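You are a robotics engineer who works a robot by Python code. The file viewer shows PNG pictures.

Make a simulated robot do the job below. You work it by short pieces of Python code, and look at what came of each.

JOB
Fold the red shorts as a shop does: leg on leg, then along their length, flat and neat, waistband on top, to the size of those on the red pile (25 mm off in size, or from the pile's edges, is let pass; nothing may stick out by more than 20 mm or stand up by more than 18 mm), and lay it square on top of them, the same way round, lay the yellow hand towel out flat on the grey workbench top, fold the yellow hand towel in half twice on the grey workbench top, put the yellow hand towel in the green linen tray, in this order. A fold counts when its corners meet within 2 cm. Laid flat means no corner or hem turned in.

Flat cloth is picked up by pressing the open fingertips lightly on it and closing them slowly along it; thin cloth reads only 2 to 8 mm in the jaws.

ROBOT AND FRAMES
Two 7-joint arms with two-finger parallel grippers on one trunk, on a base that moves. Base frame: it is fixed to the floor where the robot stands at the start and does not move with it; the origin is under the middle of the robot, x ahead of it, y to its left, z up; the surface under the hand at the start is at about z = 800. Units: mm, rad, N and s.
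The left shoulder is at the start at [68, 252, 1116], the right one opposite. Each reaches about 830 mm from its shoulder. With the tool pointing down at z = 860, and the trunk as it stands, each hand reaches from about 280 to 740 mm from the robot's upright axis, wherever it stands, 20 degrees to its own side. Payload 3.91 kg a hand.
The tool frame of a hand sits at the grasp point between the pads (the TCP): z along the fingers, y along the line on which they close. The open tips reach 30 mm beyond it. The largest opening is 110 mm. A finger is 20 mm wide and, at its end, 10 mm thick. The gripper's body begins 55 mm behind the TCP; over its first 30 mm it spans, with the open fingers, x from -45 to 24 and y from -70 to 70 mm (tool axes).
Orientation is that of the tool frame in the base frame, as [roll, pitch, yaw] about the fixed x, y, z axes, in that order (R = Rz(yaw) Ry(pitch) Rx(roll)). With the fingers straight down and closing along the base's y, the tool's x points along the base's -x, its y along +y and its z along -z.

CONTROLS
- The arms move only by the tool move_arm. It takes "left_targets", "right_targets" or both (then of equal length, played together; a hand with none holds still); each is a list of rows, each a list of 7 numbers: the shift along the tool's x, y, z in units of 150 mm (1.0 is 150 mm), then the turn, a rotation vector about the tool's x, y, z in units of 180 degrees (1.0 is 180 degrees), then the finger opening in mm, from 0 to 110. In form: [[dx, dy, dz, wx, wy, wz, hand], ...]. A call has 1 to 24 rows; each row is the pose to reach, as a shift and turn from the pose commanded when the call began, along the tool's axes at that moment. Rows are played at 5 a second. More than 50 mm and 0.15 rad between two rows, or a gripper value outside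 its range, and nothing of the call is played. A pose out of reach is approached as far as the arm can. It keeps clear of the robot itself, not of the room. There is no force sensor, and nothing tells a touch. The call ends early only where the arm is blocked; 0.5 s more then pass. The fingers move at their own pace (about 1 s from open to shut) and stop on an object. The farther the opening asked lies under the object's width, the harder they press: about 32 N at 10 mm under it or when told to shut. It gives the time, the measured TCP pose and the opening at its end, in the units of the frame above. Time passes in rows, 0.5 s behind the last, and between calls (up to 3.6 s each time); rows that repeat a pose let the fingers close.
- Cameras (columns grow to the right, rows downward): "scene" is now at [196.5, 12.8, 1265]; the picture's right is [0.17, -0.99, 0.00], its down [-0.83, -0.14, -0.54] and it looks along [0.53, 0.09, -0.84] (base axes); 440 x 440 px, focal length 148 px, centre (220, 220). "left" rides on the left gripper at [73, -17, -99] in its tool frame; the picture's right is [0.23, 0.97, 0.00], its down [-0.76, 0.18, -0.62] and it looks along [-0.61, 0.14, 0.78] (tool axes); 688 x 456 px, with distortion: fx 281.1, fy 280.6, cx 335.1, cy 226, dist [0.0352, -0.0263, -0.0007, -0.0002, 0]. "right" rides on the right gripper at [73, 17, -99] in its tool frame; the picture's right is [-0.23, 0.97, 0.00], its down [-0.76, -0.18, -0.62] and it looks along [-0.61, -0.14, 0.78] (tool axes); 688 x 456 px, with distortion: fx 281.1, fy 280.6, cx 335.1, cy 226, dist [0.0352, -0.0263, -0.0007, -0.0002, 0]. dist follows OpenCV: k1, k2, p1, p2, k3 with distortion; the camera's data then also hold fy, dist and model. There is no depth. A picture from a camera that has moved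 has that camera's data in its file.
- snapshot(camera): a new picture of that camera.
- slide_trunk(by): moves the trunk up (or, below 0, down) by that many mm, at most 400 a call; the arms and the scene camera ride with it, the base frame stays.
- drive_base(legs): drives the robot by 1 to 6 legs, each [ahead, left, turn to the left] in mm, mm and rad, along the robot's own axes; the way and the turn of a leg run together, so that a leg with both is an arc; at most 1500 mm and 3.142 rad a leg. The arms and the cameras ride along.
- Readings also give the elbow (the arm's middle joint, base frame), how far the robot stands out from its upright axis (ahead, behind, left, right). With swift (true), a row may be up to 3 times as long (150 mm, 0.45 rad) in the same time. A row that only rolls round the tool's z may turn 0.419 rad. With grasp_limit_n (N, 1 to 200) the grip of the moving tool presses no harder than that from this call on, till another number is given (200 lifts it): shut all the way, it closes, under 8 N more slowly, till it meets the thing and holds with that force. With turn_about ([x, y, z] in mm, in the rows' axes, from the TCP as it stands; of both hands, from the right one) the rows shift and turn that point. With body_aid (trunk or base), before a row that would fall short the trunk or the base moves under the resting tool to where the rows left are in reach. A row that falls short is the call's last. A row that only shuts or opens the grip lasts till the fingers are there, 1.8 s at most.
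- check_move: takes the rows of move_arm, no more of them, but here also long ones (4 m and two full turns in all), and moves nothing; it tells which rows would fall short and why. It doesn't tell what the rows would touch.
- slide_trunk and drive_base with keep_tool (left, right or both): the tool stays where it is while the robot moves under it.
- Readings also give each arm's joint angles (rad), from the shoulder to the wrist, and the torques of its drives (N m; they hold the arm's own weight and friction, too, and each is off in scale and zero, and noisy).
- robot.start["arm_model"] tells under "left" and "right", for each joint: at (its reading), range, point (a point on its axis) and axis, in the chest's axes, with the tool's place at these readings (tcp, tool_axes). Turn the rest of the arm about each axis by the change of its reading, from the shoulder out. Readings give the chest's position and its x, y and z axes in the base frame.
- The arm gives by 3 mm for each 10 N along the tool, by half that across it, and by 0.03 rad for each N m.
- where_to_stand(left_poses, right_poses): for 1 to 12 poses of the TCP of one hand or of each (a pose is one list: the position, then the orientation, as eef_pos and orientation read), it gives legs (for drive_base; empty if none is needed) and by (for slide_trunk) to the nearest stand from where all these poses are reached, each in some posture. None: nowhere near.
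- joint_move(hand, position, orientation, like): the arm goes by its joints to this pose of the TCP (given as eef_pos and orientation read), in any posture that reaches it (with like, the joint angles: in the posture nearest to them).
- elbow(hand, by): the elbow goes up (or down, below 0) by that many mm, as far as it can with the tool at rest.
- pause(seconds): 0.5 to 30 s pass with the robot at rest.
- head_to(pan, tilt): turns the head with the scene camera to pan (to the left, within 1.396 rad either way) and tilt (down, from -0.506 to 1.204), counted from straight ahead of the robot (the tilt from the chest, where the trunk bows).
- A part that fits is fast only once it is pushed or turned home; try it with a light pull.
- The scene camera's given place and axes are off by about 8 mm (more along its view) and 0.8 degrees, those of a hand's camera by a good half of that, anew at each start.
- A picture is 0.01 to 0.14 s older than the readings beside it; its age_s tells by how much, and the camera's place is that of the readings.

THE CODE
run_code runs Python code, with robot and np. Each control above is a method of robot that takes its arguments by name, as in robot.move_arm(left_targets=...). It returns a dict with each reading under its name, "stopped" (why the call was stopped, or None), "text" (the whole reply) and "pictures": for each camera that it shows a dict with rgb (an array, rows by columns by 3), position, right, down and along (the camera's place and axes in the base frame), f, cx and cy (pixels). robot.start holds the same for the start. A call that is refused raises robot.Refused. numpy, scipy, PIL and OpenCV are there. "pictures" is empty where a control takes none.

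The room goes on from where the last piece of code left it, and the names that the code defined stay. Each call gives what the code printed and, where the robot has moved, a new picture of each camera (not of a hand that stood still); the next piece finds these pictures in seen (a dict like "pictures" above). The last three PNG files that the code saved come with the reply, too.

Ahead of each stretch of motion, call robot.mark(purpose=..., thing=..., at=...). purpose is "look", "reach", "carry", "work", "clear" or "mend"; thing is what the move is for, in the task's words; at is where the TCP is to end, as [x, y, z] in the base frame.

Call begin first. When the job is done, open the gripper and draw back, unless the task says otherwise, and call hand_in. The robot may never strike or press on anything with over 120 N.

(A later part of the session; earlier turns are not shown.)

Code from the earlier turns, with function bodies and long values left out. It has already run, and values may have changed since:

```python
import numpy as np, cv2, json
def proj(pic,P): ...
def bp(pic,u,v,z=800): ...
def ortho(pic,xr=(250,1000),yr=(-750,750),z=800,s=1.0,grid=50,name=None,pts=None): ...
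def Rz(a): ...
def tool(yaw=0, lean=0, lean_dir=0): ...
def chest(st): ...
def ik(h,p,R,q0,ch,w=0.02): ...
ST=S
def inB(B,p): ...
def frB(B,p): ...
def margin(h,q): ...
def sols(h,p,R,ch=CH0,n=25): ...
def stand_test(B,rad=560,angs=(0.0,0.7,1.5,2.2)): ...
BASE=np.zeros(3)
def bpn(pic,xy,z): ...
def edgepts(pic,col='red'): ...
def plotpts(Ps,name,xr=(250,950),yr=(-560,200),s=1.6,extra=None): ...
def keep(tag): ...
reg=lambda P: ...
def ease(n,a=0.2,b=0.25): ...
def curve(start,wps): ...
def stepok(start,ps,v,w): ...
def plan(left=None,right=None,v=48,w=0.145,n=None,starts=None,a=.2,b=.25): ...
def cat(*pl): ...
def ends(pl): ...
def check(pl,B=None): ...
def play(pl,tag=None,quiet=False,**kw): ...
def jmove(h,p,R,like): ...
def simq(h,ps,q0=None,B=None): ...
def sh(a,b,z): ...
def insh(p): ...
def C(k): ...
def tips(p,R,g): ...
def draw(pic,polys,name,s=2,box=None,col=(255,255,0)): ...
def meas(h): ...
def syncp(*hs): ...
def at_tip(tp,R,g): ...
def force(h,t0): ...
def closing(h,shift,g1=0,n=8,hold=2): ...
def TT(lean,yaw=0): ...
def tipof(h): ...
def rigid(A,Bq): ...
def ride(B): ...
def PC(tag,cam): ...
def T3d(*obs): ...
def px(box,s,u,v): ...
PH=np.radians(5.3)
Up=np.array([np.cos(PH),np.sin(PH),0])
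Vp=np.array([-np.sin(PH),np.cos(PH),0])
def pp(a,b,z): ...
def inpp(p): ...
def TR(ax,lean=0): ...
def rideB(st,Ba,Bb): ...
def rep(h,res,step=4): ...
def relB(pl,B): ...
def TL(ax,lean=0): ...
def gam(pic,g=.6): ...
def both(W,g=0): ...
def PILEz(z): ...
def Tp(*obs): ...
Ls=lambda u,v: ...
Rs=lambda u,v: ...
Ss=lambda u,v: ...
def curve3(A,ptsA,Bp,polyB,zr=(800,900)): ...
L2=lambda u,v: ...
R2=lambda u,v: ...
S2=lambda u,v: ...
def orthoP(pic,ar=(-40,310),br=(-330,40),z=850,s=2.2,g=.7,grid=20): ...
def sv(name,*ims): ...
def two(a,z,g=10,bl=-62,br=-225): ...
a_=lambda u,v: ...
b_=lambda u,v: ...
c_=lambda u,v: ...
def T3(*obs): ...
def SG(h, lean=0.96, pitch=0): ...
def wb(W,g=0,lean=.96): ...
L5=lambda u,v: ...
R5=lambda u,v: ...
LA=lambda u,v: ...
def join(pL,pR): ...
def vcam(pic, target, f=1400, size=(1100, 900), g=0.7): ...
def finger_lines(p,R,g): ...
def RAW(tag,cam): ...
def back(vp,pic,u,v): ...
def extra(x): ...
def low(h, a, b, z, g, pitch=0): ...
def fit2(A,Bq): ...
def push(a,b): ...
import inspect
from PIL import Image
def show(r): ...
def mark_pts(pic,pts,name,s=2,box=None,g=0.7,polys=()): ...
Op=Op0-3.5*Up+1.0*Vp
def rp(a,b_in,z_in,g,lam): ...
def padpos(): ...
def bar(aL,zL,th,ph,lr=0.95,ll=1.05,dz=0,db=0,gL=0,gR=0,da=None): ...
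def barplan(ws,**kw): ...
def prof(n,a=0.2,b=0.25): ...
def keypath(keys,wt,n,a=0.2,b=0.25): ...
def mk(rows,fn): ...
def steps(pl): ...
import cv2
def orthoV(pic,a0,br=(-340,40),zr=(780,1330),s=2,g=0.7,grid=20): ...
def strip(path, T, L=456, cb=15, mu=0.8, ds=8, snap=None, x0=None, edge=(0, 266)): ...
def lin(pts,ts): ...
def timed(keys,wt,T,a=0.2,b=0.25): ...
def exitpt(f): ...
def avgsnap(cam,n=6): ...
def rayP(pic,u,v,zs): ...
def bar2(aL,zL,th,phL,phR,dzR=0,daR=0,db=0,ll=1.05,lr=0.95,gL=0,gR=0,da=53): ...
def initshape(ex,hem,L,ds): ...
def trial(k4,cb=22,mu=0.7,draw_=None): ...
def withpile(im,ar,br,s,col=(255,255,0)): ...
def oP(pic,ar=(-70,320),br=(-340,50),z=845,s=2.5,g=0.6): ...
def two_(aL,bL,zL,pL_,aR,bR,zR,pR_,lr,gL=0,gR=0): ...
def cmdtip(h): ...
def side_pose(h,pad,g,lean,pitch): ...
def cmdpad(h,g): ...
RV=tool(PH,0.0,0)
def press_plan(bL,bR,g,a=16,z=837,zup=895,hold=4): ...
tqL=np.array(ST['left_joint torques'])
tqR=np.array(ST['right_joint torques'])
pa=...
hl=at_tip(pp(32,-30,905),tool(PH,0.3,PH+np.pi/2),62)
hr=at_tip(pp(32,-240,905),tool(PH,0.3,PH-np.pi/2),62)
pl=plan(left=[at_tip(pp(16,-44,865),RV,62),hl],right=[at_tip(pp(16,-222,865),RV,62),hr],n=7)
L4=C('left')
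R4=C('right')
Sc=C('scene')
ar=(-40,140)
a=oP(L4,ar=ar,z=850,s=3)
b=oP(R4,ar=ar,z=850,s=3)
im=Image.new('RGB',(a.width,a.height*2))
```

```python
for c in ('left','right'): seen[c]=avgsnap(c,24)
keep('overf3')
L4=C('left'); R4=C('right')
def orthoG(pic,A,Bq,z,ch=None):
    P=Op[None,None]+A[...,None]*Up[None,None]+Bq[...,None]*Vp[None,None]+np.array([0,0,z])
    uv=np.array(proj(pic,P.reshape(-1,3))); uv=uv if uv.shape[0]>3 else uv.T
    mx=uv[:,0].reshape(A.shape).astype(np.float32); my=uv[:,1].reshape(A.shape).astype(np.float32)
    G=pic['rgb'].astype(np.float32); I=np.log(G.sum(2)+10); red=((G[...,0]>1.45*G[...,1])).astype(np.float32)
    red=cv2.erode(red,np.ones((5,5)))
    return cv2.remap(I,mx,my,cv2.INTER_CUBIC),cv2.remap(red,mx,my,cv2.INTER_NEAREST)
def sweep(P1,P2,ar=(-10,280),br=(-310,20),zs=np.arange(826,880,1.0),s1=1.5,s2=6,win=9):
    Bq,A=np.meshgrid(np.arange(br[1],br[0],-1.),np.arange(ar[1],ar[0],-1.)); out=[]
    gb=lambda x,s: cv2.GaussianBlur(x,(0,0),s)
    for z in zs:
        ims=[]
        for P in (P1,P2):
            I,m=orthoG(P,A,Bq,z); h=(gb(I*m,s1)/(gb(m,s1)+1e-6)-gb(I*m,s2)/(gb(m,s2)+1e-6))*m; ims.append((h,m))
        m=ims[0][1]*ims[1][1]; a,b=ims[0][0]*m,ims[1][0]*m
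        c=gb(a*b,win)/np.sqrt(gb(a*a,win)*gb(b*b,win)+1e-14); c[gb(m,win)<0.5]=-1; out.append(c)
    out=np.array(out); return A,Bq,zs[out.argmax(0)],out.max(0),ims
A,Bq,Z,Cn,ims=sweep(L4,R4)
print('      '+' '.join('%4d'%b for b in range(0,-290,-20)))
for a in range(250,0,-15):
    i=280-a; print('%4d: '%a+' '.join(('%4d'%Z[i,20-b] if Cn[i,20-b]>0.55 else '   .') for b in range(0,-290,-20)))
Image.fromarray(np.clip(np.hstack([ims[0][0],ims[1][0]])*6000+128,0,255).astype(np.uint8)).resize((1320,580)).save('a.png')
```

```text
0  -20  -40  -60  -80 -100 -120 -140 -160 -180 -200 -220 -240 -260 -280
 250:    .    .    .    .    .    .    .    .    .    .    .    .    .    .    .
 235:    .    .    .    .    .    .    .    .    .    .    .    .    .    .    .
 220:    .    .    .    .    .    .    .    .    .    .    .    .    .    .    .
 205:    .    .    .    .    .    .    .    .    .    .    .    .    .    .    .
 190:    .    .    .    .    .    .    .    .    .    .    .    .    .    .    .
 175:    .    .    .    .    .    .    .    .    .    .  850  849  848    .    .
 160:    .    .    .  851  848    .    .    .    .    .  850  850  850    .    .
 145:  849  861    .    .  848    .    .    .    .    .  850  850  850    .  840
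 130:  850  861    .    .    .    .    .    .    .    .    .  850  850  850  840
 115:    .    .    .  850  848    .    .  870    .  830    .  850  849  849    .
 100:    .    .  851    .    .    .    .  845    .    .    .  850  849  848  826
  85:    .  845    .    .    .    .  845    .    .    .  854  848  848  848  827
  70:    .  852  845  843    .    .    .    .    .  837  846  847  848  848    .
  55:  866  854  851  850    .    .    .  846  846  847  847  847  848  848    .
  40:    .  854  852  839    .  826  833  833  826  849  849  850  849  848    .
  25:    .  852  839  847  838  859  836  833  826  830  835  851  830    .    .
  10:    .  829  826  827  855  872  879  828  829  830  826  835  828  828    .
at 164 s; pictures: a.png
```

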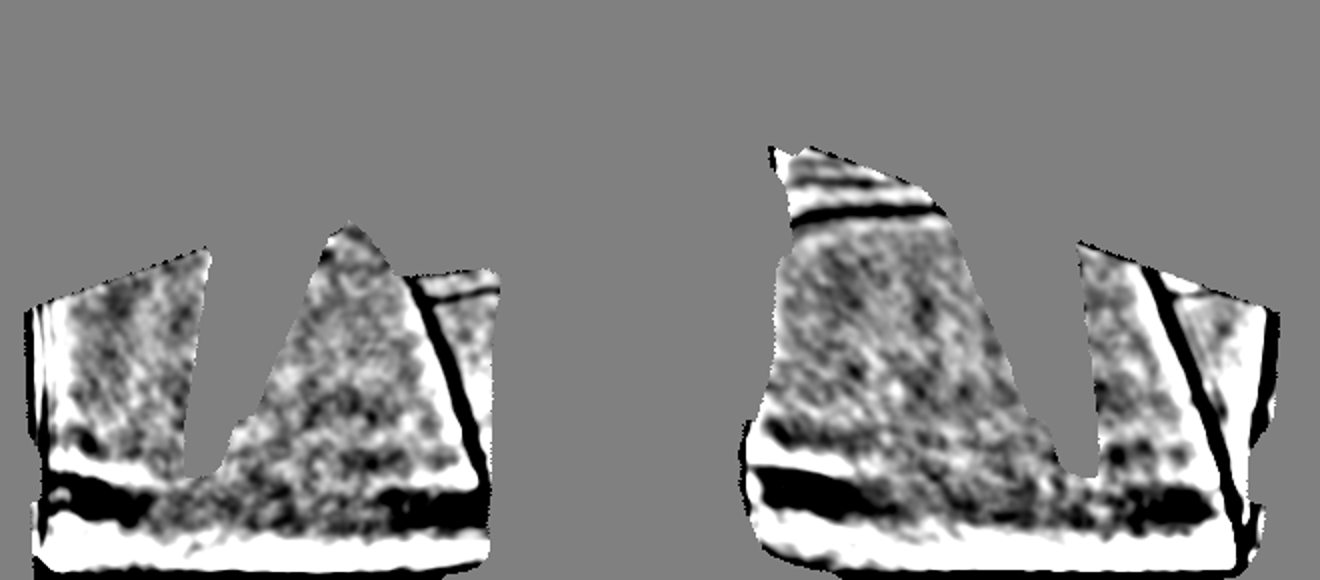

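```python
syncp()
print(np.round(TL(PH,0)*100))
RLt=TL(PH,0)
pL=plan(left=[at_tip(pp(55,-8,900),tool(PH-0.0,0.1,PH+np.pi/2)@Rz(0)*1 if False else RLt,44),at_tip(pp(60,-3,872),RLt,40),at_tip(pp(60,-3,834),RLt,40)],a=0.1,b=0.3)
print(len(pL['left'])); steps(pL); rep('left',simq('left',pL['left']))
```

```text
[[  -9.  100.    0.]
 [ 100.    9.    0.]
 [   0.    0. -100.]]
15
left rows 15 max step 33.1 mm 0.143 rad
left maxerr 0.0 minmargin [1.1 1.1 1.2 0.3 1.3 0.3 1.8] maxstep 0.14 end [ 1.7  0.8 -1.4  2.1  1.3 -1.6 -0.3]
at 164 s; pictures: none, as the robot has not moved
```

```python
RLp=tool(PH,0.12,PH+np.pi/2)
pL=plan(left=[at_tip(pp(54,-17,885),tool(PH,0.18,PH+np.pi/2),26),at_tip(pp(57,-14,866),RLp,16),at_tip(pp(57,-14,836),RLp,16)],n=8,a=0.15,b=0.5)
pR=plan(right=[at_tip(pp(20,-180,892),tool(PH,0.1,PH-np.pi/2),62),at_tip(pp(15,-163,866),RV,62),at_tip(pp(15,-163,835),RV,62)],n=8,a=0.15,b=0.5)
pl=join(pL,pR)
for h in pl: pl[h]=pl[h]+[pl[h][-1]]*2
steps(pl); check(pl)
tqL=np.array(ST['left_joint torques']); tqR=np.array(ST['right_joint torques'])
robot.mark(purpose='work',thing='red shorts',at=[float(x) for x in pl['left'][-1][0]])
r=play(pl); padpos(); print(force('left',tqL),force('right',tqR))
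```

```text
left rows 10 max step 14.9 mm 0.047 rad
right rows 10 max step 24.7 mm 0.069 rad
rows 10 | every row is in reach
t 166.3 stopped None
left pos [435.7 479.1 869.4] err [ 0.6 -2.5  3.6] gap 15.7 q [1.69, 0.8, -1.32, 2.09, 1.38, -1.56, 1.24]
right pos [403.8 327.5 872.2] err [-3.6  1.7  7.2] gap 61.9 q [1.79, 0.21, -1.47, 1.9, 1.33, -1.68, 1.66]
left 1 [57.4 -8.9] 838.7
left -1 [ 57.3 -24.5] 840.6
right 1 [  11.5 -129.7] 842.5
right -1 [  11.5 -191.6] 841.9
[ 4.1 -2.9  4.3] [ 0.4 -1.2  9.9]
at 166 s; pictures: scene, right, left
```

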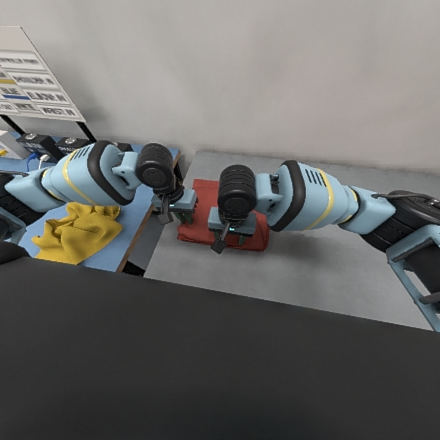

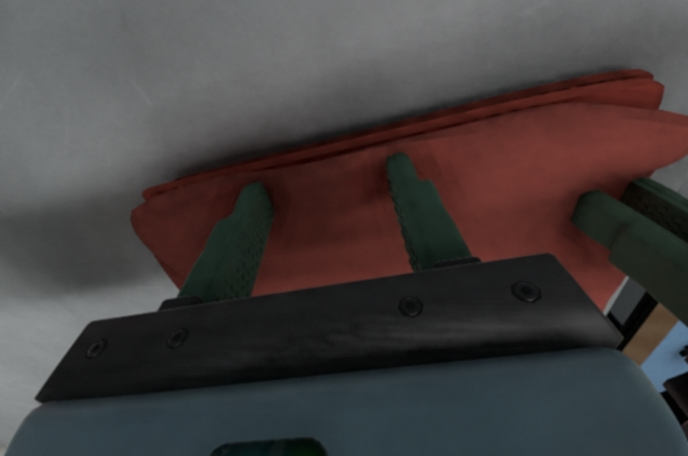

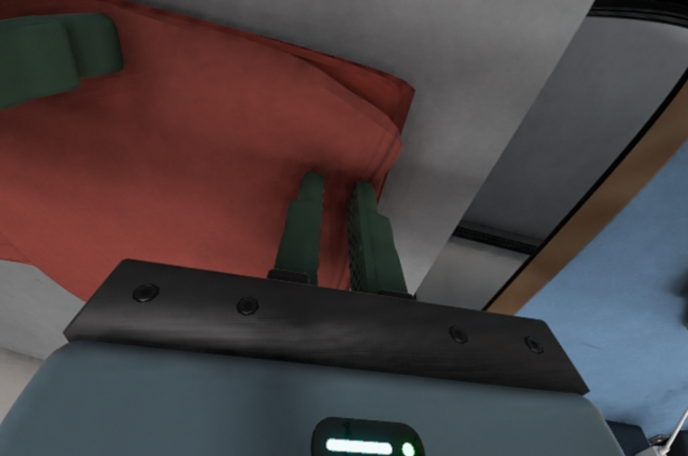

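```python
hl=at_tip(pp(32,-15,900),tool(PH,0.3,PH+np.pi/2),30); hr=at_tip(pp(32,-225,905),tool(PH,0.3,PH-np.pi/2),62)
pl=plan(left=[at_tip(pp(57,-14,868),RLp,18),hl],right=[at_tip(pp(15,-163,868),RV,62),hr],n=7)
steps(pl)
robot.mark(purpose='clear',thing='red shorts',at=[float(x) for x in hl[0]])
r=play(pl)
for c in ('scene','left','right'): seen[c]=avgsnap(c,4)
keep('overf4')
L4=C('left'); R4=C('right'); Sc=C('scene')
ar=(-40,140)
a=oP(L4,ar=ar,z=850,s=3); b=oP(R4,ar=ar,z=850,s=3)
im=Image.new('RGB',(a.width,a.height*2)); im.paste(a,(0,0)); im.paste(b,(0,a.height)); im.save('a.png')
for P in (L4,R4,Sc): print(inpp(np.array(P['position'])),P['position'][2])
```

```text
left rows 7 max step 16.3 mm 0.049 rad
right rows 7 max step 23.5 mm 0.070 rad
t 168.2 stopped None
left pos [409.6 483.1 928.4] err [-0.3 -0.4 -0.3] gap 30.5 q [1.7, 0.93, -1.17, 2.22, 1.56, -1.5, 1.24]
right pos [428.9 256.  935. ] err [-2.  -0.8  1.3] gap 61.9 q [1.76, 0.56, -1.24, 2.12, 1.45, -1.55, 1.5]
[-48.2   7. ] 1030.1173766519646
[ -40.  -244.4] 1035.7277601310777
[-182.2 -166.1] 1262.5861921741982
at 168 s; pictures: scene, right, left, a.png
```

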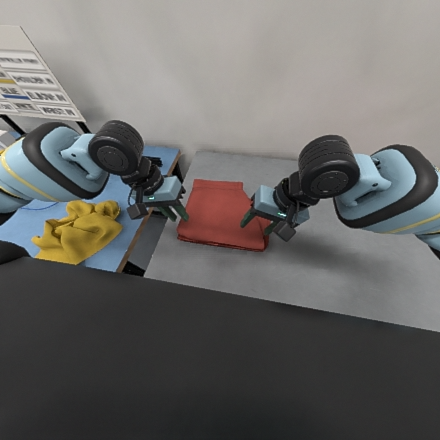

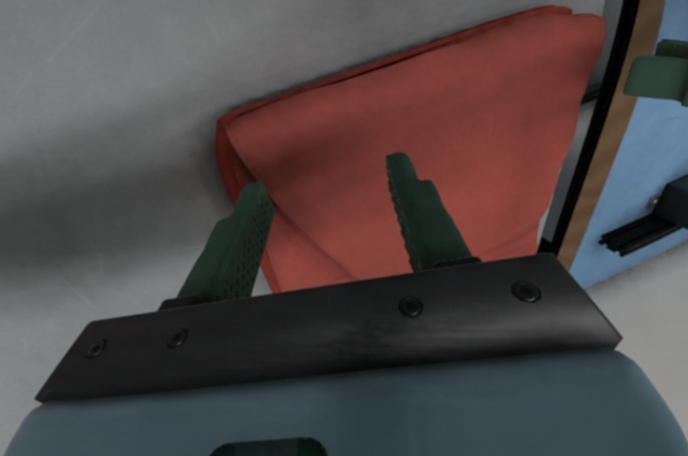

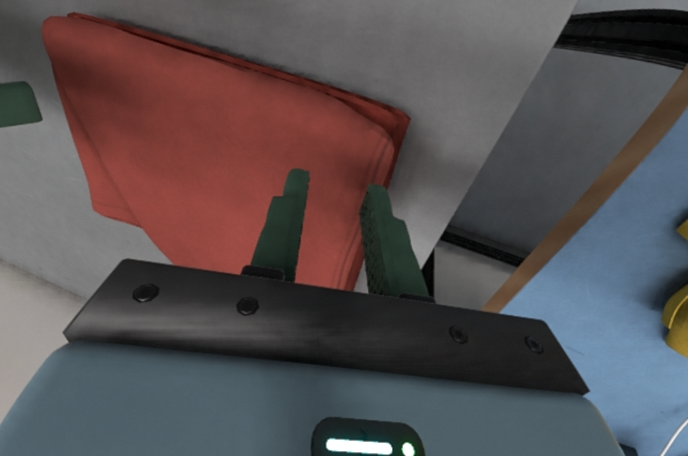

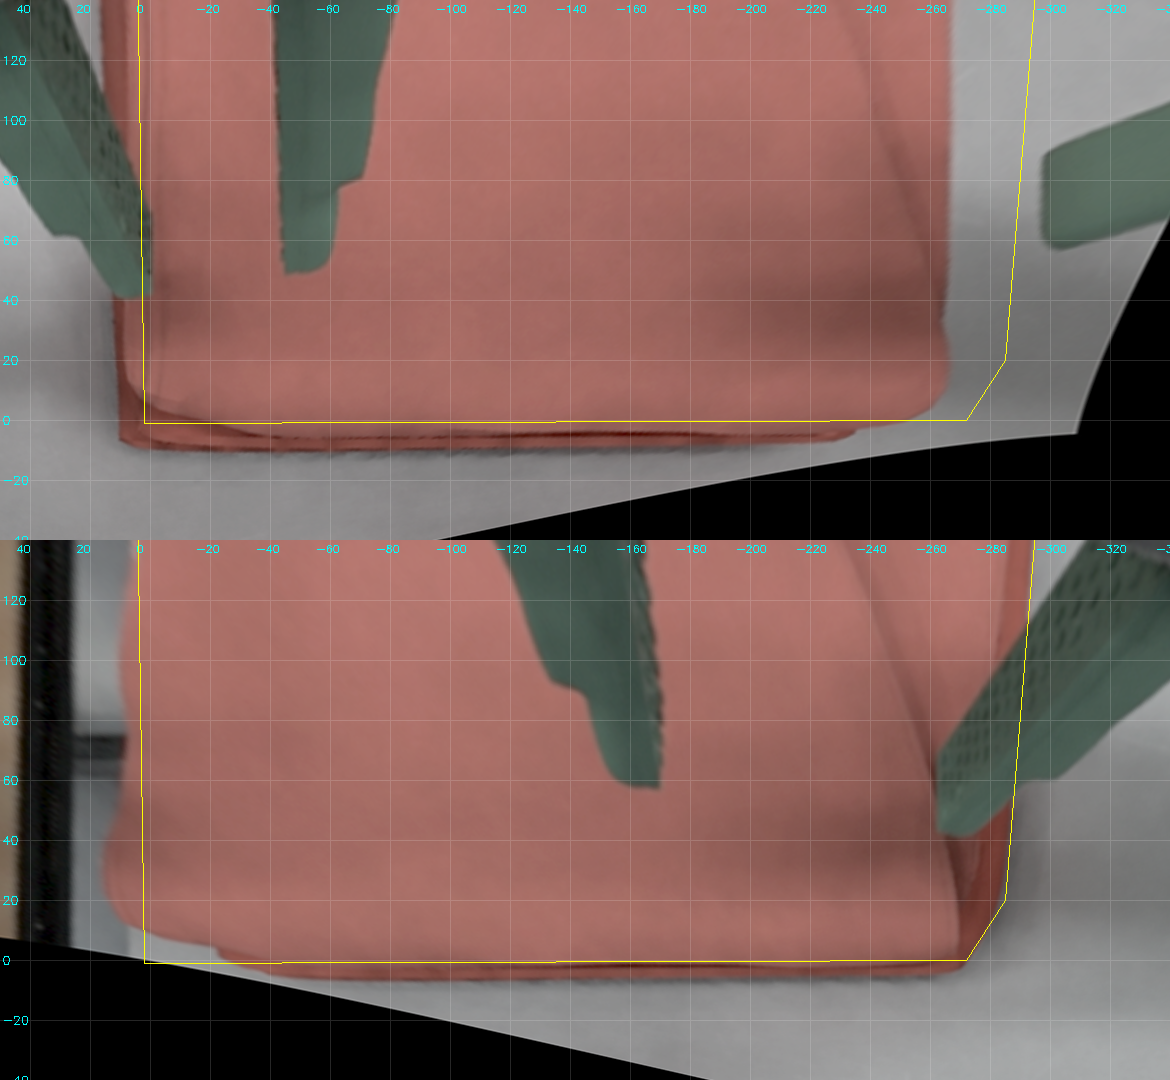

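```python
P=PC('touch4','scene')
mark_pts(P,[],'a.png',9,(20,175,150,280),g=0.8)
o=ortho(P,xr=(180,640),yr=(620,1120),z=815,s=2.0,grid=50)
sv('b.png',o)
mark_pts(PC('overpile','scene'),[],'c.png',2.4,None,g=0.8)
```

```text
at 168 s; pictures: a.png, b.png, c.png
```

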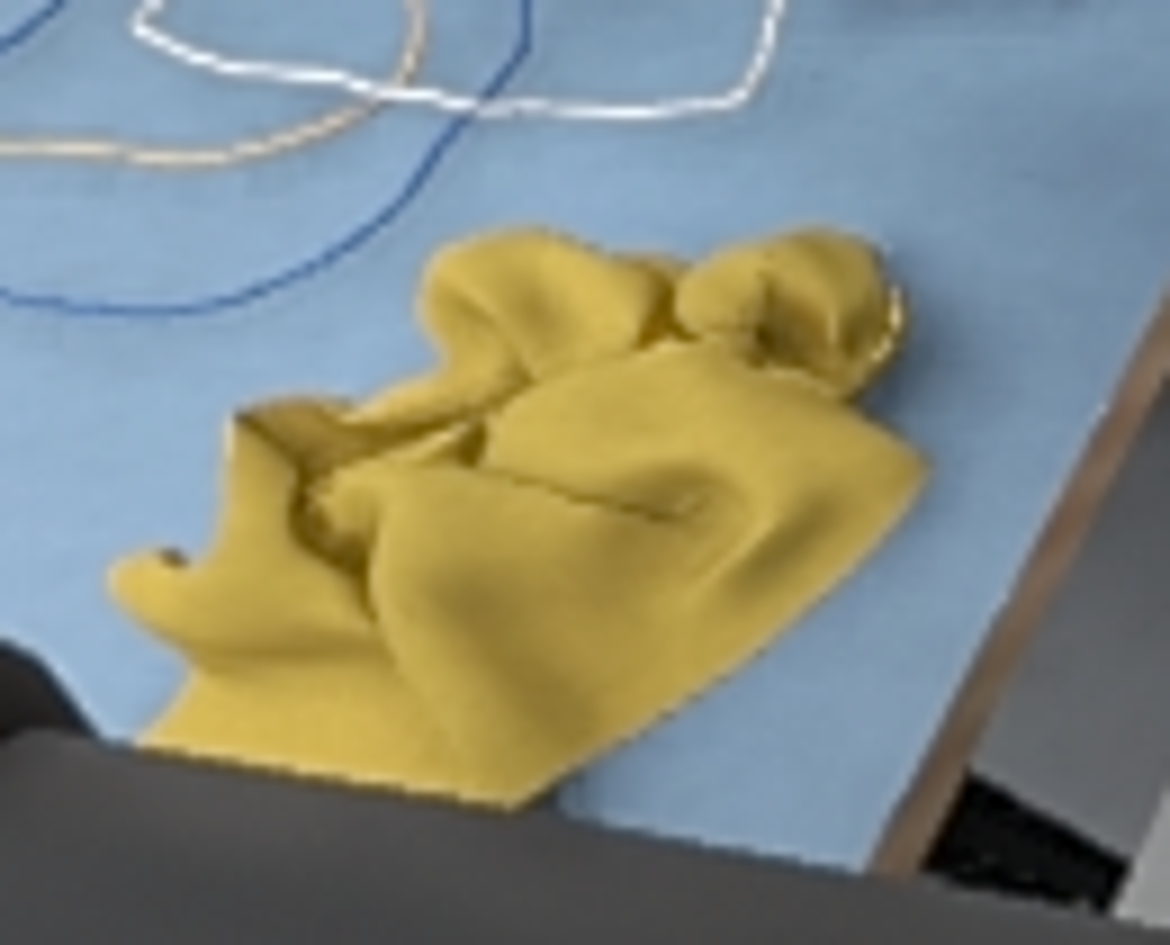

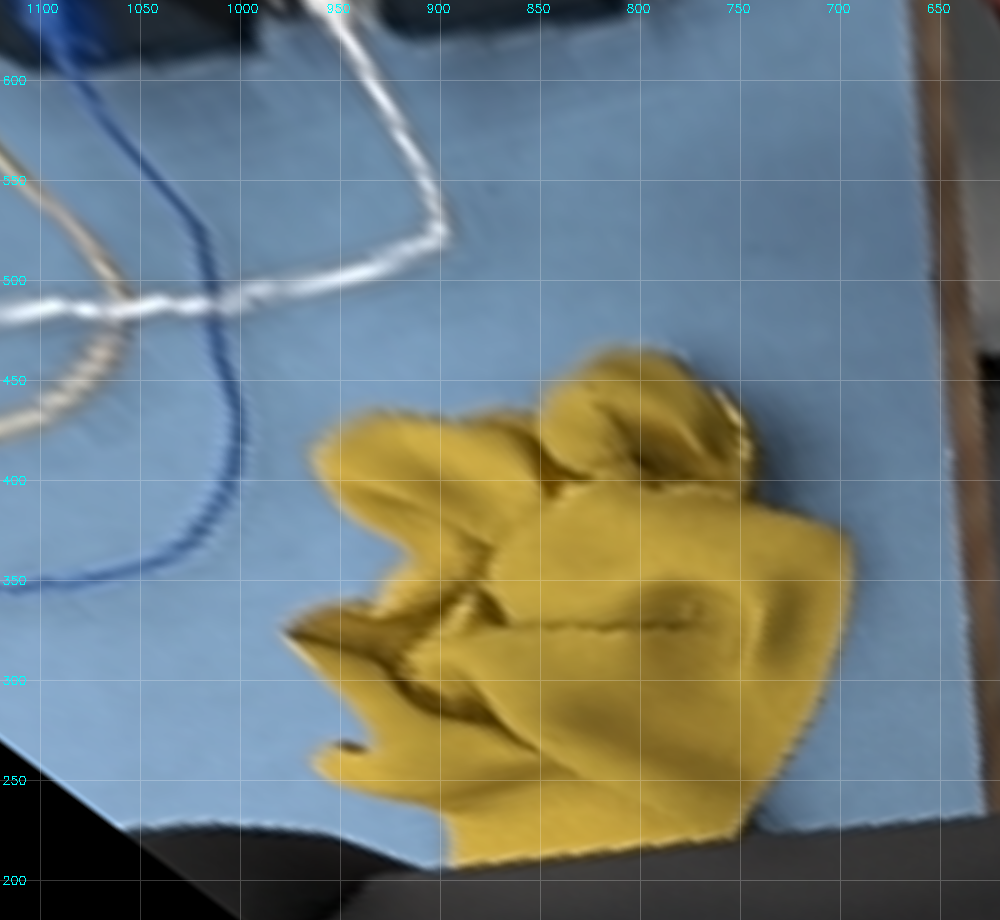

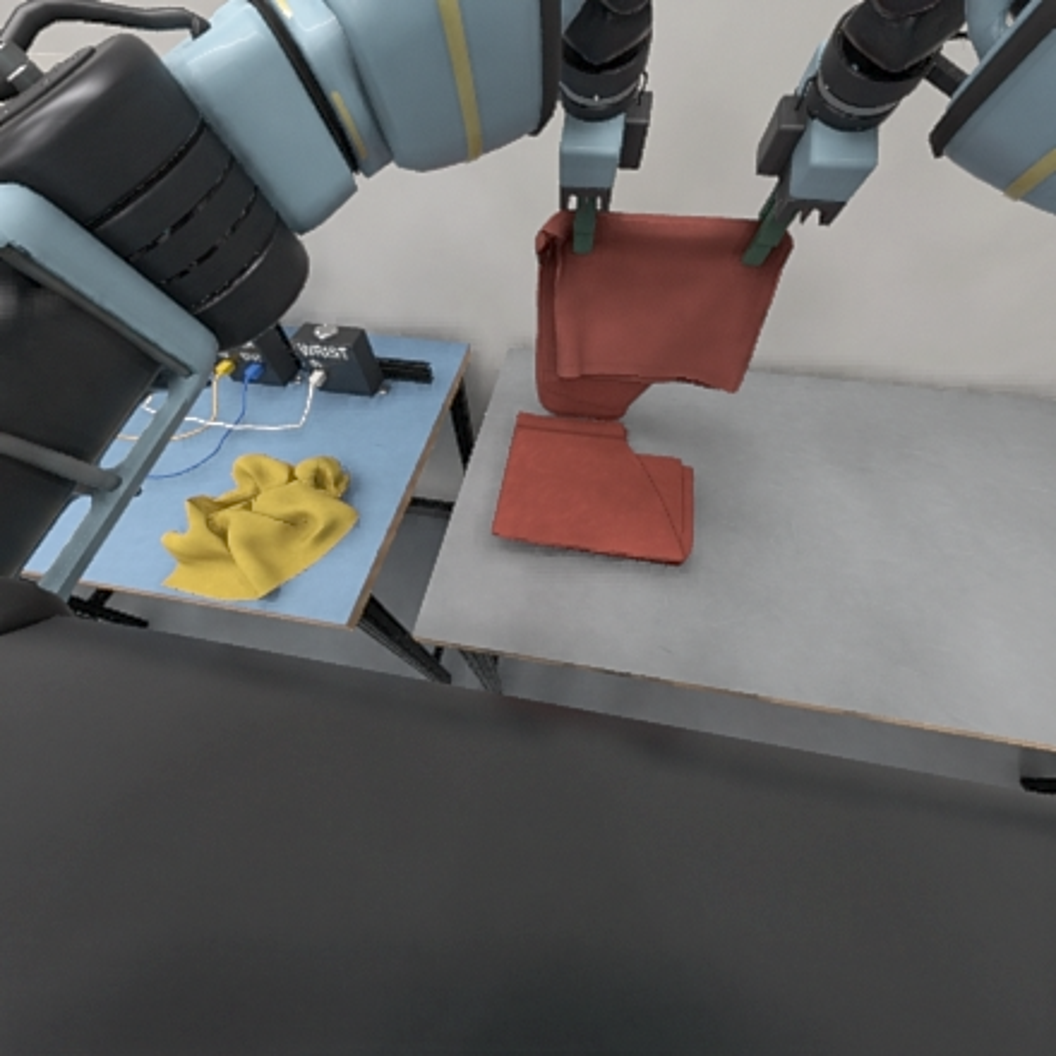

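```python
syncp()
pa=plan(left=[at_tip(pp(25,-12,872),RLp,14),at_tip(pp(25,-10,835),RLp,14)],n=6,a=0.15,b=0.5)
pa['left']+= [pa['left'][-1]]*2
Rlook=tool(0.6,0.12,0.6)
hover=at_tip([262,772,965],Rlook,70)
pb=plan(left=[at_tip(pp(25,-10,880),RLp,16),at_tip([360,590,950],tool(0.3,0.1,1.2),40),hover],starts={'left':pa['left'][-1]},a=0.2,b=0.3)
pl=cat(pa,pb); steps(pl); rep('left',simq('left',pl['left']))
def campose(h,p,R):
    o=np.array([73,-17 if h=='left' else 17,-99.]); s=1 if h=='left' else -1
    return dict(position=p+R@o,right=R@np.array([.23*s,.97,0]),down=R@np.array([-.76,.18*s,-.62]),along=R@np.array([-.61,.14*s,.78]))
def uvof(cp,P):
    d=np.array(P,float)-cp['position']; return np.round([335+281*d@cp['right']/(d@cp['along']),226+281*d@cp['down']/(d@cp['along'])]).tolist()
cp=campose('left',*hover[:2]); print(cp['position'],[uvof(cp,P) for P in ([365,695,803],[200,905,803],[205,775,810],[460,800,820],[410,960,820],[260,960,820])])
```

```text
left rows 21 max step 46.0 mm 0.068 rad
left maxerr 0.0 minmargin [1.1 0.8 1.2 0.2 1.  0.2 1.6] maxstep 0.13 end [ 1.8  1.8 -1.1  2.2  1.8 -1.8  0.9]
[ 224.5  725.8 1101.8] [[206.0, 135.0], [450.0, 172.0], [378.0, 81.0], [230.0, 254.0], [344.0, 300.0], [435.0, 240.0]]
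at 168 s; pictures: none, as the robot has not moved
```

```python
TP=([365,695,803],[200,905,803],[205,775,810],[460,800,820],[410,960,820],[260,960,820])
for yaw,lean,tip in ((0.3,0.0,(285,830,1000)),(0.5,0.0,(285,815,1010)),(0.3,0.1,(250,820,1000)),(0.9,0.0,(320,790,1000)),(0.3,-0.1,(310,830,1000))):
    hover=at_tip(tip,tool(yaw,lean,yaw),90); cp=campose('left',*hover[:2])
    print(yaw,lean,cp['position'],[uvof(cp,P) for P in TP])
    pb=plan(left=[at_tip(pp(25,-10,880),RLp,16),at_tip([360,600,965],tool(0.2,0.1,1.2),40),hover],starts={'left':pa['left'][-1]},a=0.2,b=0.3)
    rep('left',simq('left',cat(pa,pb)['left']))
```

```text
0.3 0.0 [ 220.3  792.2 1129. ] [[189.0, 93.0], [443.0, 54.0], [327.0, -31.0], [249.0, 206.0], [369.0, 228.0], [446.0, 138.0]]
left maxerr 0.0 minmargin [1.1 0.8 1.2 0.2 1.  0.2 1.6] maxstep 0.13 end [ 1.9  1.8 -1.1  2.   1.8 -1.8  0.5]
0.5 0.0 [ 229.1  765.1 1139. ] [[200.0, 69.0], [448.0, 87.0], [361.0, -14.0], [238.0, 192.0], [351.0, 232.0], [436.0, 162.0]]
left maxerr 0.0 minmargin [1.1 0.8 1.2 0.2 1.  0.2 1.6] maxstep 0.13 end [ 1.9  1.8 -1.1  2.1  1.8 -1.9  0.7]
0.3 0.1 [ 197.9  786.1 1135.6] [[190.0, 144.0], [419.0, 110.0], [314.0, 45.0], [243.0, 245.0], [359.0, 264.0], [426.0, 182.0]]
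left maxerr 0.0 minmargin [1.1 0.7 1.2 0.2 1.  0.1 1.6] maxstep 0.13 end [ 1.9  1.9 -1.1  2.1  1.8 -1.9  0.5]
0.9 0.0 [ 287.9  722.2 1129. ] [[247.0, 14.0], [467.0, 140.0], [442.0, 20.0], [231.0, 159.0], [328.0, 238.0], [431.0, 201.0]]
left maxerr 0.0 minmargin [1.1 0.9 1.2 0.2 1.1 0.2 1.6] maxstep 0.13 end [ 1.9  1.7 -1.1  2.1  1.8 -1.8  1.2]
0.3 -0.1 [ 233.3  788.5 1121.1] [[193.0, 48.0], [477.0, 1.0], [349.0, -107.0], [258.0, 174.0], [383.0, 199.0], [472.0, 102.0]]
left maxerr 0.0 minmargin [1.1 0.8 1.2 0.2 1.1 0.2 1.6] maxstep 0.13 end [ 1.9  1.8 -1.1  2.1  1.7 -1.7  0.5]
at 168 s; pictures: none, as the robot has not moved
```

```python
robot.mark(purpose='work',thing='red shorts',at=[float(x) for x in pa['left'][-1][0]])
tqL=np.array(ST['left_joint torques'])
r=play(pa,quiet=True); padpos(); print(force('left',tqL))
hover=at_tip((268,795,1000),tool(0.45,0.05,0.45),100)
pb=plan(left=[at_tip(pp(25,-10,880),RLp,16),at_tip([360,600,965],tool(0.2,0.1,1.2),50),hover],a=0.2,b=0.3)
steps(pb)
robot.mark(purpose='reach',thing='yellow hand towel',at=[float(x) for x in hover[0]])
r=play(pb)
for c in ('scene','left','right'): seen[c]=avgsnap(c,6)
keep('tow0')
a=oP(C('right'),ar=(-40,200),z=850,s=3); a.save('a.png'); oP(C('scene')).save('b.png')
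```

```text
left 1 [25.2 -3.4] 841.8
left -1 [ 25.1 -17. ] 843.4
right 1 [  29.8 -194.7] 914.7
right -1 [  29.6 -253.9] 896.4
[ 1.8 -2.4 11.7]
left rows 14 max step 44.4 mm 0.045 rad
t 173.4 stopped None
left pos [ 270.6  794.9 1032.6] err [ 1.2 -0.8  2.6] gap 99.9 q [1.86, 1.81, -1.05, 2.15, 1.83, -1.85, 0.74]
right pos [428.9 257.4 933.8] err [ 0.   1.4 -1.2] gap 61.9 q [1.76, 0.56, -1.24, 2.12, 1.45, -1.55, 1.5]
at 173 s; pictures: scene, left, a.png, b.png
```

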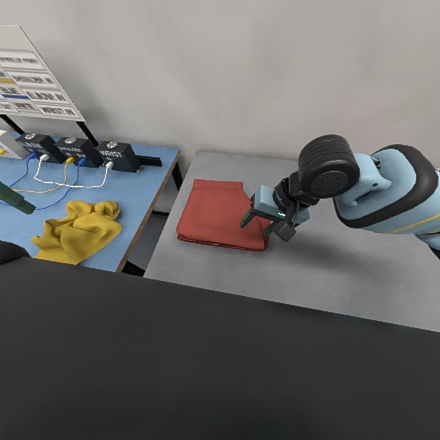

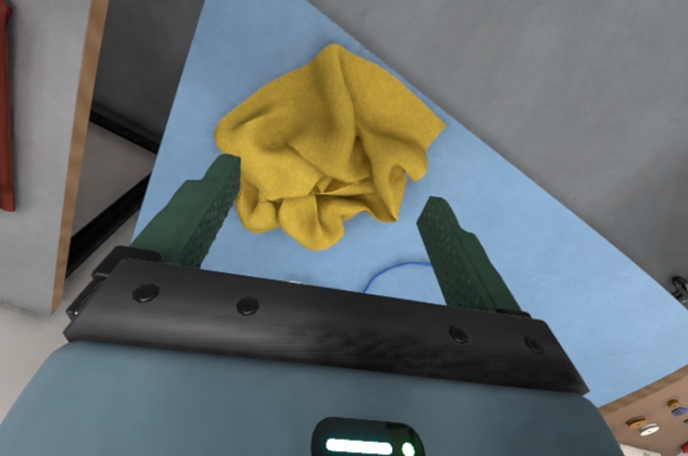

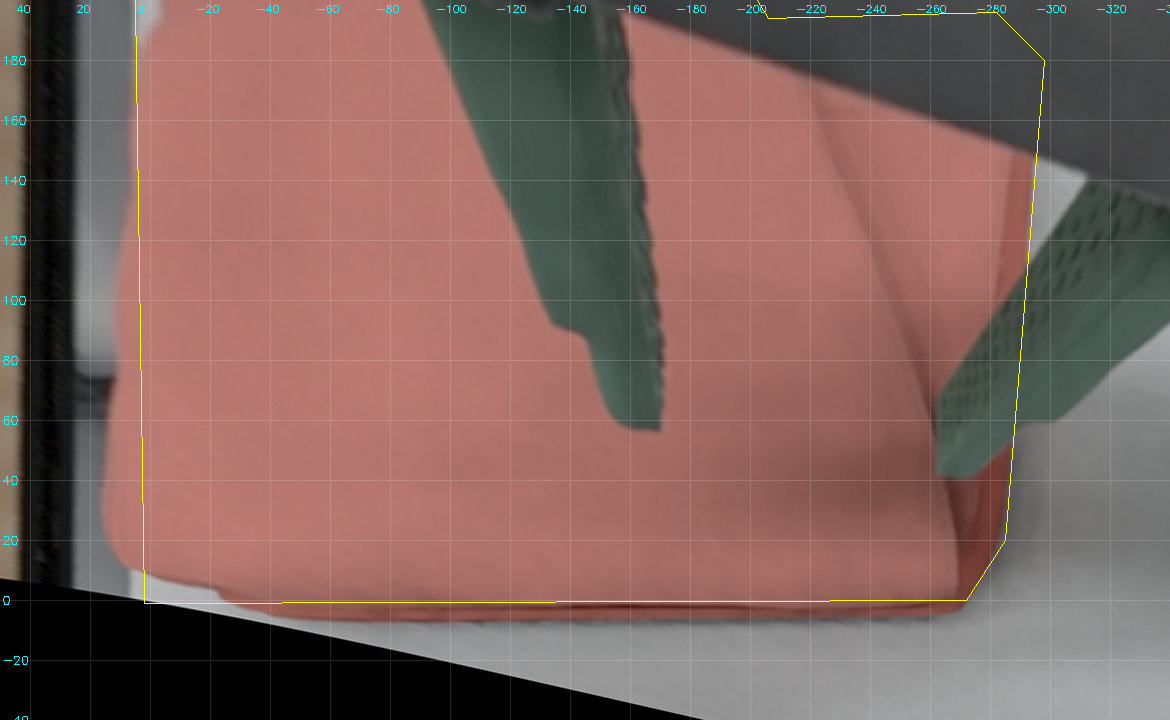

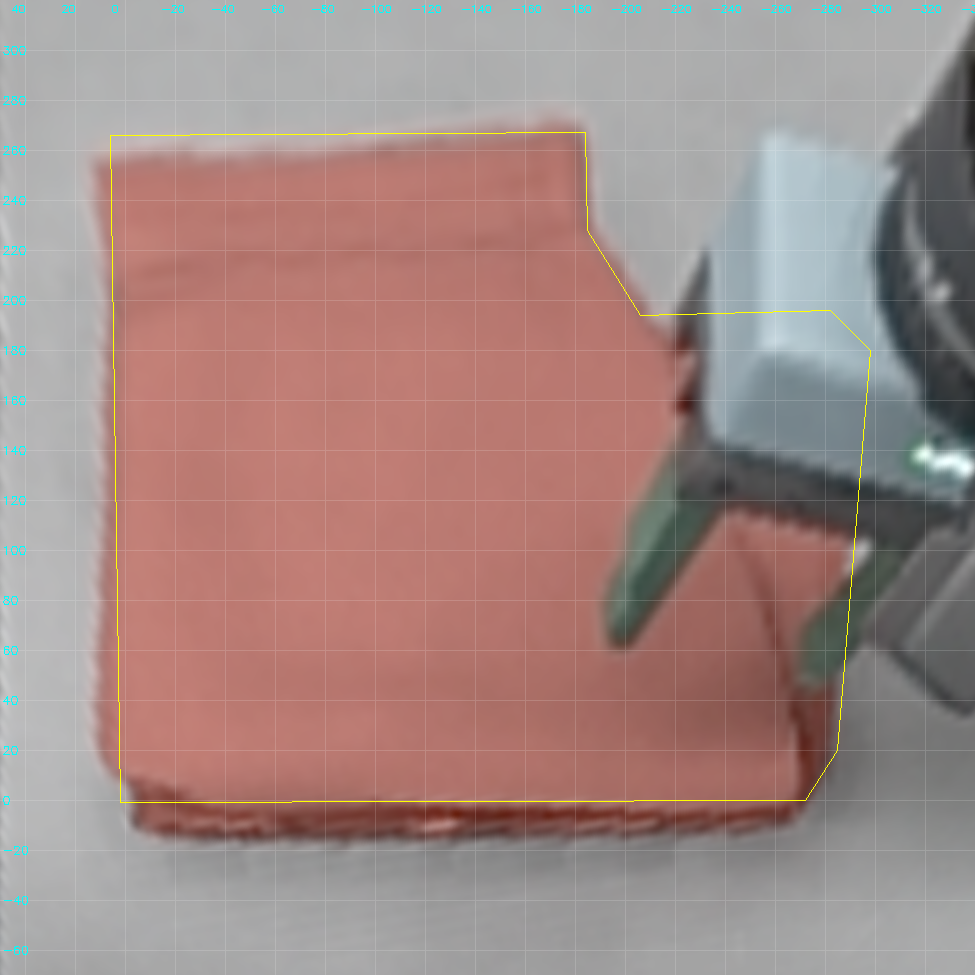

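```python
seen['left']=avgsnap('left',16); keep('tow1')
T0=C('left')
mark_pts(T0,[],'a.png',5,(200,30,460,260),g=0.8)
sv('b.png',ortho(T0,xr=(170,490),yr=(670,990),z=805,s=3.2,grid=50))
```

```text
at 173 s; pictures: a.png, b.png
```

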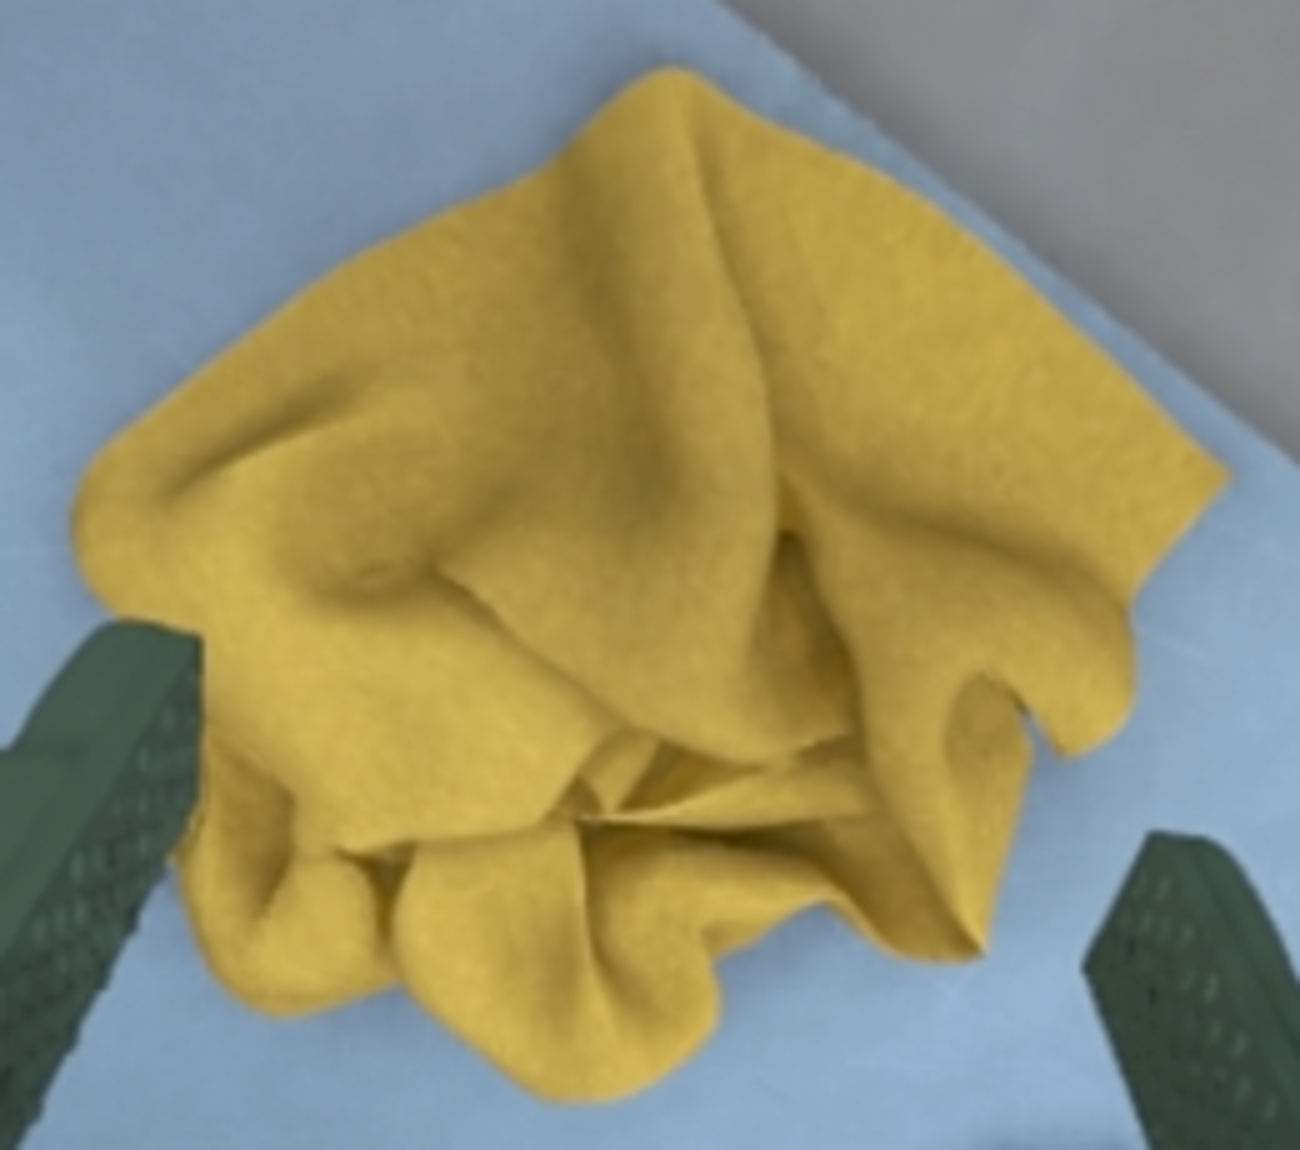

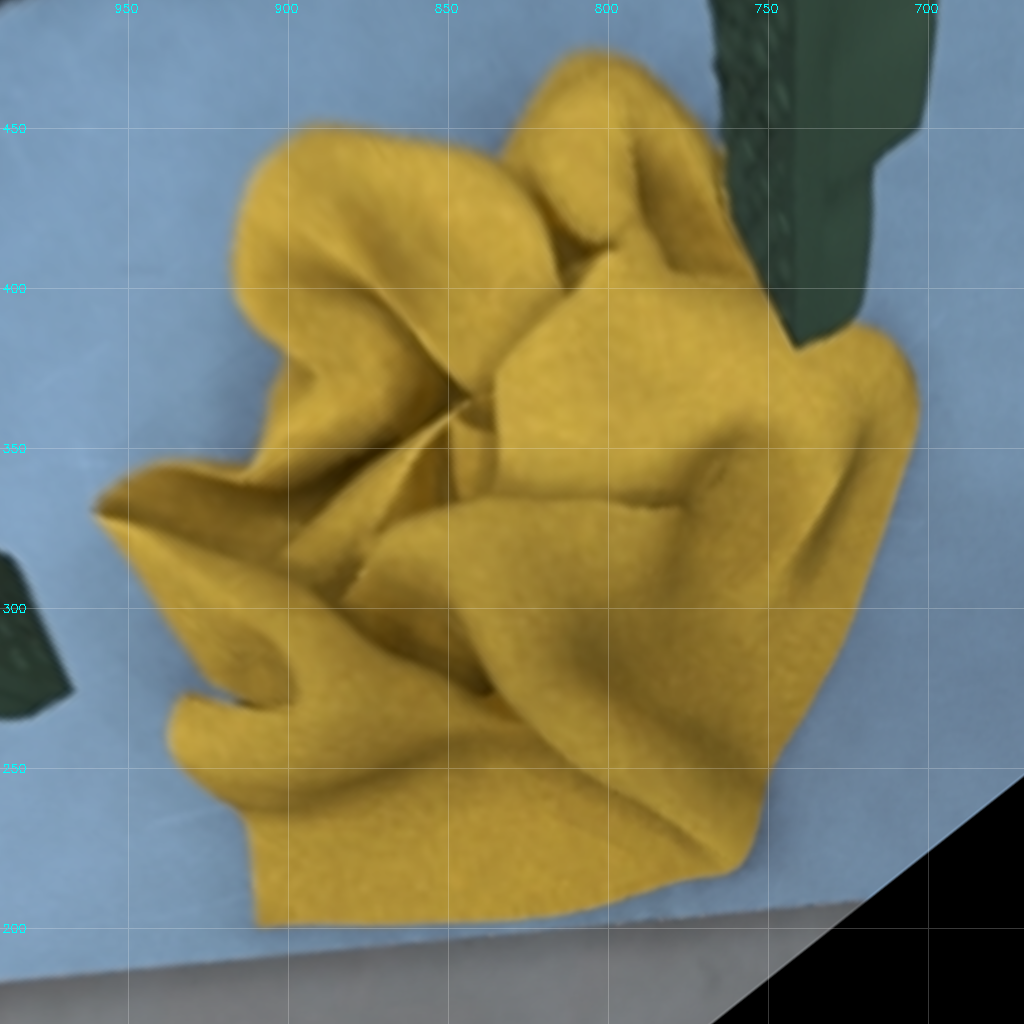

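```python
b5=(200,30,460,260)
uvA=px(b5,5,1231,473); print(uvA,bp(T0,*uvA,802))
for uv in ((720,0),(1000,228),(1298,463)): print('edge',bp(T0,*px(b5,5,*uv),801))
for uv in ((600,216),(680,280)): print('edge',bp(T0,*uv,801))
for uv in ((1130,595),(1100,345),(920,195)): print('hem',bp(T0,*px(b5,5,*uv),802))
Po=PC('overpile','scene'); mark_pts(Po,[bp(T0,*uvA,802),bp(T0,*px(b5,5,1298,463),801),bp(T0,*px(b5,5,720,0),801)],'a.png',8,(30,180,170,280),g=0.8)
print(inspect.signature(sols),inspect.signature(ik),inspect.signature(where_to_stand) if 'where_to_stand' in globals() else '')
print(ST['trunk travel left (down, up)'],ST['stands out'],ST['chest position'],ST['robot x, y, heading'],BASE)
am=robot.start['arm_model']['left']; print([ (j['range']) for j in am['joints']] if 'joints' in am else am)
```

```text
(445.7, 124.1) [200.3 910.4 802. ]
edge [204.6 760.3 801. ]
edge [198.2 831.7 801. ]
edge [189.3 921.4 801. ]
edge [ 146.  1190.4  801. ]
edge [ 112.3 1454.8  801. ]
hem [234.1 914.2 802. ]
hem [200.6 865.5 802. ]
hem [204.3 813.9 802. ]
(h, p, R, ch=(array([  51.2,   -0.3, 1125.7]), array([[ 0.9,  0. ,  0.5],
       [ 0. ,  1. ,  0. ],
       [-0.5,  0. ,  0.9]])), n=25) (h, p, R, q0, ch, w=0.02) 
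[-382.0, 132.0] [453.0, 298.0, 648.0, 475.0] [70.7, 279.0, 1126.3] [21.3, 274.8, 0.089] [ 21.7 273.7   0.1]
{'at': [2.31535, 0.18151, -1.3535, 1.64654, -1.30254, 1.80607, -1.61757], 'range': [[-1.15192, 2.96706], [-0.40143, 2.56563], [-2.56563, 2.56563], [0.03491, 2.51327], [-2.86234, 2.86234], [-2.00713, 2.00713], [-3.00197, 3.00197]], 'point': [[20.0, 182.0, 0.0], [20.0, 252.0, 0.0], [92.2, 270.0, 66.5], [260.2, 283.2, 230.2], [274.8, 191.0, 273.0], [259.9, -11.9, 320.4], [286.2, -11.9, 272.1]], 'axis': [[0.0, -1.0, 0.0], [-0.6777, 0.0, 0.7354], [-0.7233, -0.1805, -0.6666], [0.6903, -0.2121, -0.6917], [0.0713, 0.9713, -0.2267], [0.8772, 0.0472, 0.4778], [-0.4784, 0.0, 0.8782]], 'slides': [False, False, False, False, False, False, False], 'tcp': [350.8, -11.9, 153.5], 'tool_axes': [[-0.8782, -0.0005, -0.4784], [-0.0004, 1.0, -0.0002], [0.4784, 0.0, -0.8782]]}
at 173 s; pictures: a.png
```

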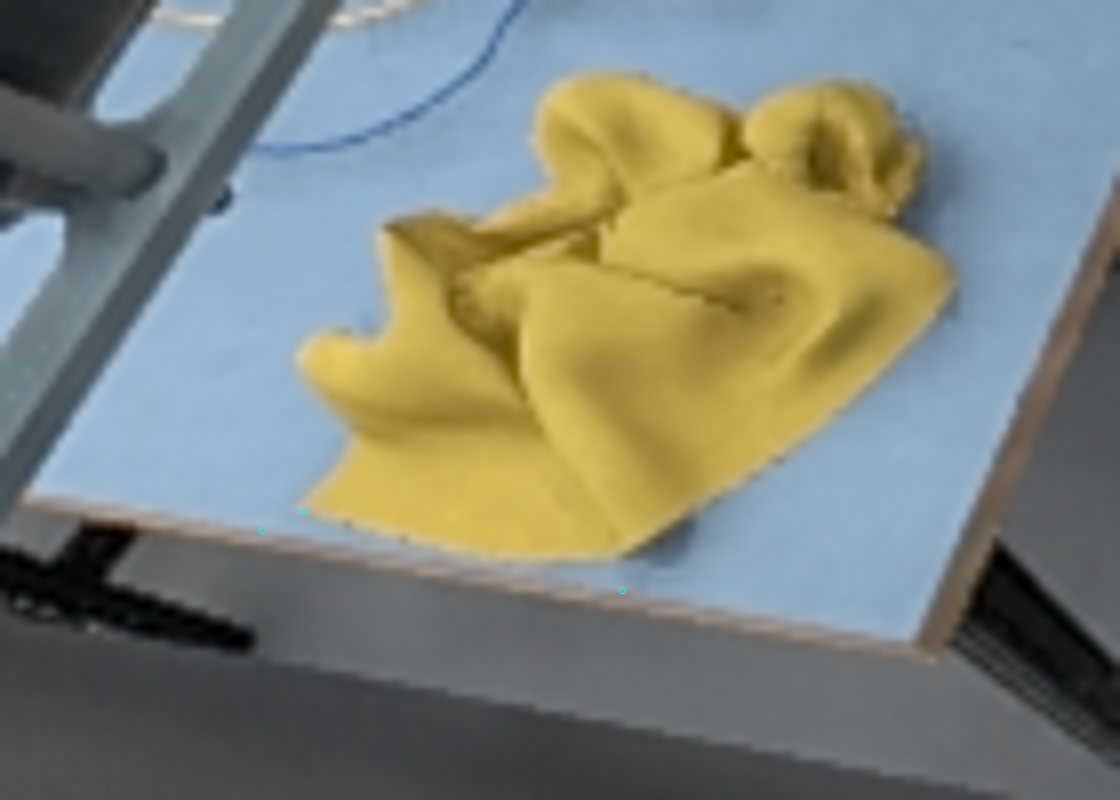

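```python
np.set_printoptions(precision=2)
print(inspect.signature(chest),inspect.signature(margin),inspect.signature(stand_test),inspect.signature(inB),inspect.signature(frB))
tipA=np.array([190,895,801.])
def test(h,tip,R,B,g=0):
    p=tip-30*R[:,2]
    try:
        S=sols(h,p,R,chest(ST) if B is None else B)
    except Exception as e:
        print('err',e); return
    return S
ch=(np.array(ST['chest position']),np.array(ST['chest axes']).T if True else None)
print(ch, chest(ST))
for nm,R in (('TL',TL(0.096,1.0)),('TR',TR(0.096,1.0)),('TL.5',TL(0.5,1.0)),('TR.5',TR(0.5,1.0))):
    S=sols('left',tipA-30*R[:,2],R,chest(ST)); print(nm,np.round(R[:,2],2),np.round(R[:,0],2),len(S)); print(S[:3])
```

```text
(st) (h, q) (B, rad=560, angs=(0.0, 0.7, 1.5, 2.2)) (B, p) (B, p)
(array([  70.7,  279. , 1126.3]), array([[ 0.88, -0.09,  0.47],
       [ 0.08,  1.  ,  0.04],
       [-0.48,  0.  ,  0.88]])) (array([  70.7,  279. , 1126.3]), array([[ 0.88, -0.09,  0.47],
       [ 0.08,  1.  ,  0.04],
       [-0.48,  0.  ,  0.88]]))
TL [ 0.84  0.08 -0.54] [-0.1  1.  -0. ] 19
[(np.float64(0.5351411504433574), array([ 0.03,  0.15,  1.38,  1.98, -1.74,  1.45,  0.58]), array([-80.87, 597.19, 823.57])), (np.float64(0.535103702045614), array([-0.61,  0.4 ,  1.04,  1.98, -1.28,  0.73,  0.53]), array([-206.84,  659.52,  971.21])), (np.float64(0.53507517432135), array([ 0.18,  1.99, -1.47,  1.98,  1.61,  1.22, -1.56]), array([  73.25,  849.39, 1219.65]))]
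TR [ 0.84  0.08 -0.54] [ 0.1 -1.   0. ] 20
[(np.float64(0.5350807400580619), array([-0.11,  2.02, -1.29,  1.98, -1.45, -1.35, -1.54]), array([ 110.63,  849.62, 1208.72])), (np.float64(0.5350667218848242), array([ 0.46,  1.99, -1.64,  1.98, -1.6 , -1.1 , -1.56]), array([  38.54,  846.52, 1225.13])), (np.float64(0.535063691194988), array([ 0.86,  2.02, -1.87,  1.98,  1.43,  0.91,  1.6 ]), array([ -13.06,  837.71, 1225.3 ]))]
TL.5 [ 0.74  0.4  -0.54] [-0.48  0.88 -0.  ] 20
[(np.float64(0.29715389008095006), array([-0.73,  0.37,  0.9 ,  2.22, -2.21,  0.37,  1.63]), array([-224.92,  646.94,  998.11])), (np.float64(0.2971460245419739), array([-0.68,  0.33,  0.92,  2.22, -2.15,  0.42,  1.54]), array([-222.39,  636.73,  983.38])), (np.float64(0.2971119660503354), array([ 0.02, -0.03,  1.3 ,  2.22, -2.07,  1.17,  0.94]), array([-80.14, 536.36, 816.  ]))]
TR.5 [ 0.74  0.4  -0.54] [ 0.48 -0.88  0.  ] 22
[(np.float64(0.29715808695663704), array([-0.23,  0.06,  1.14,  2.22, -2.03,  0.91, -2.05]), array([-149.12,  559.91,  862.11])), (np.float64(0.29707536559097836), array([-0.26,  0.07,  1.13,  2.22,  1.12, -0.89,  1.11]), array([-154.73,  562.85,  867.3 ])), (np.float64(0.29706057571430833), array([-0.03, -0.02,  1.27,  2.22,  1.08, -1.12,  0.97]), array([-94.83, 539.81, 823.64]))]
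at 173 s; pictures: none, as the robot has not moved
```

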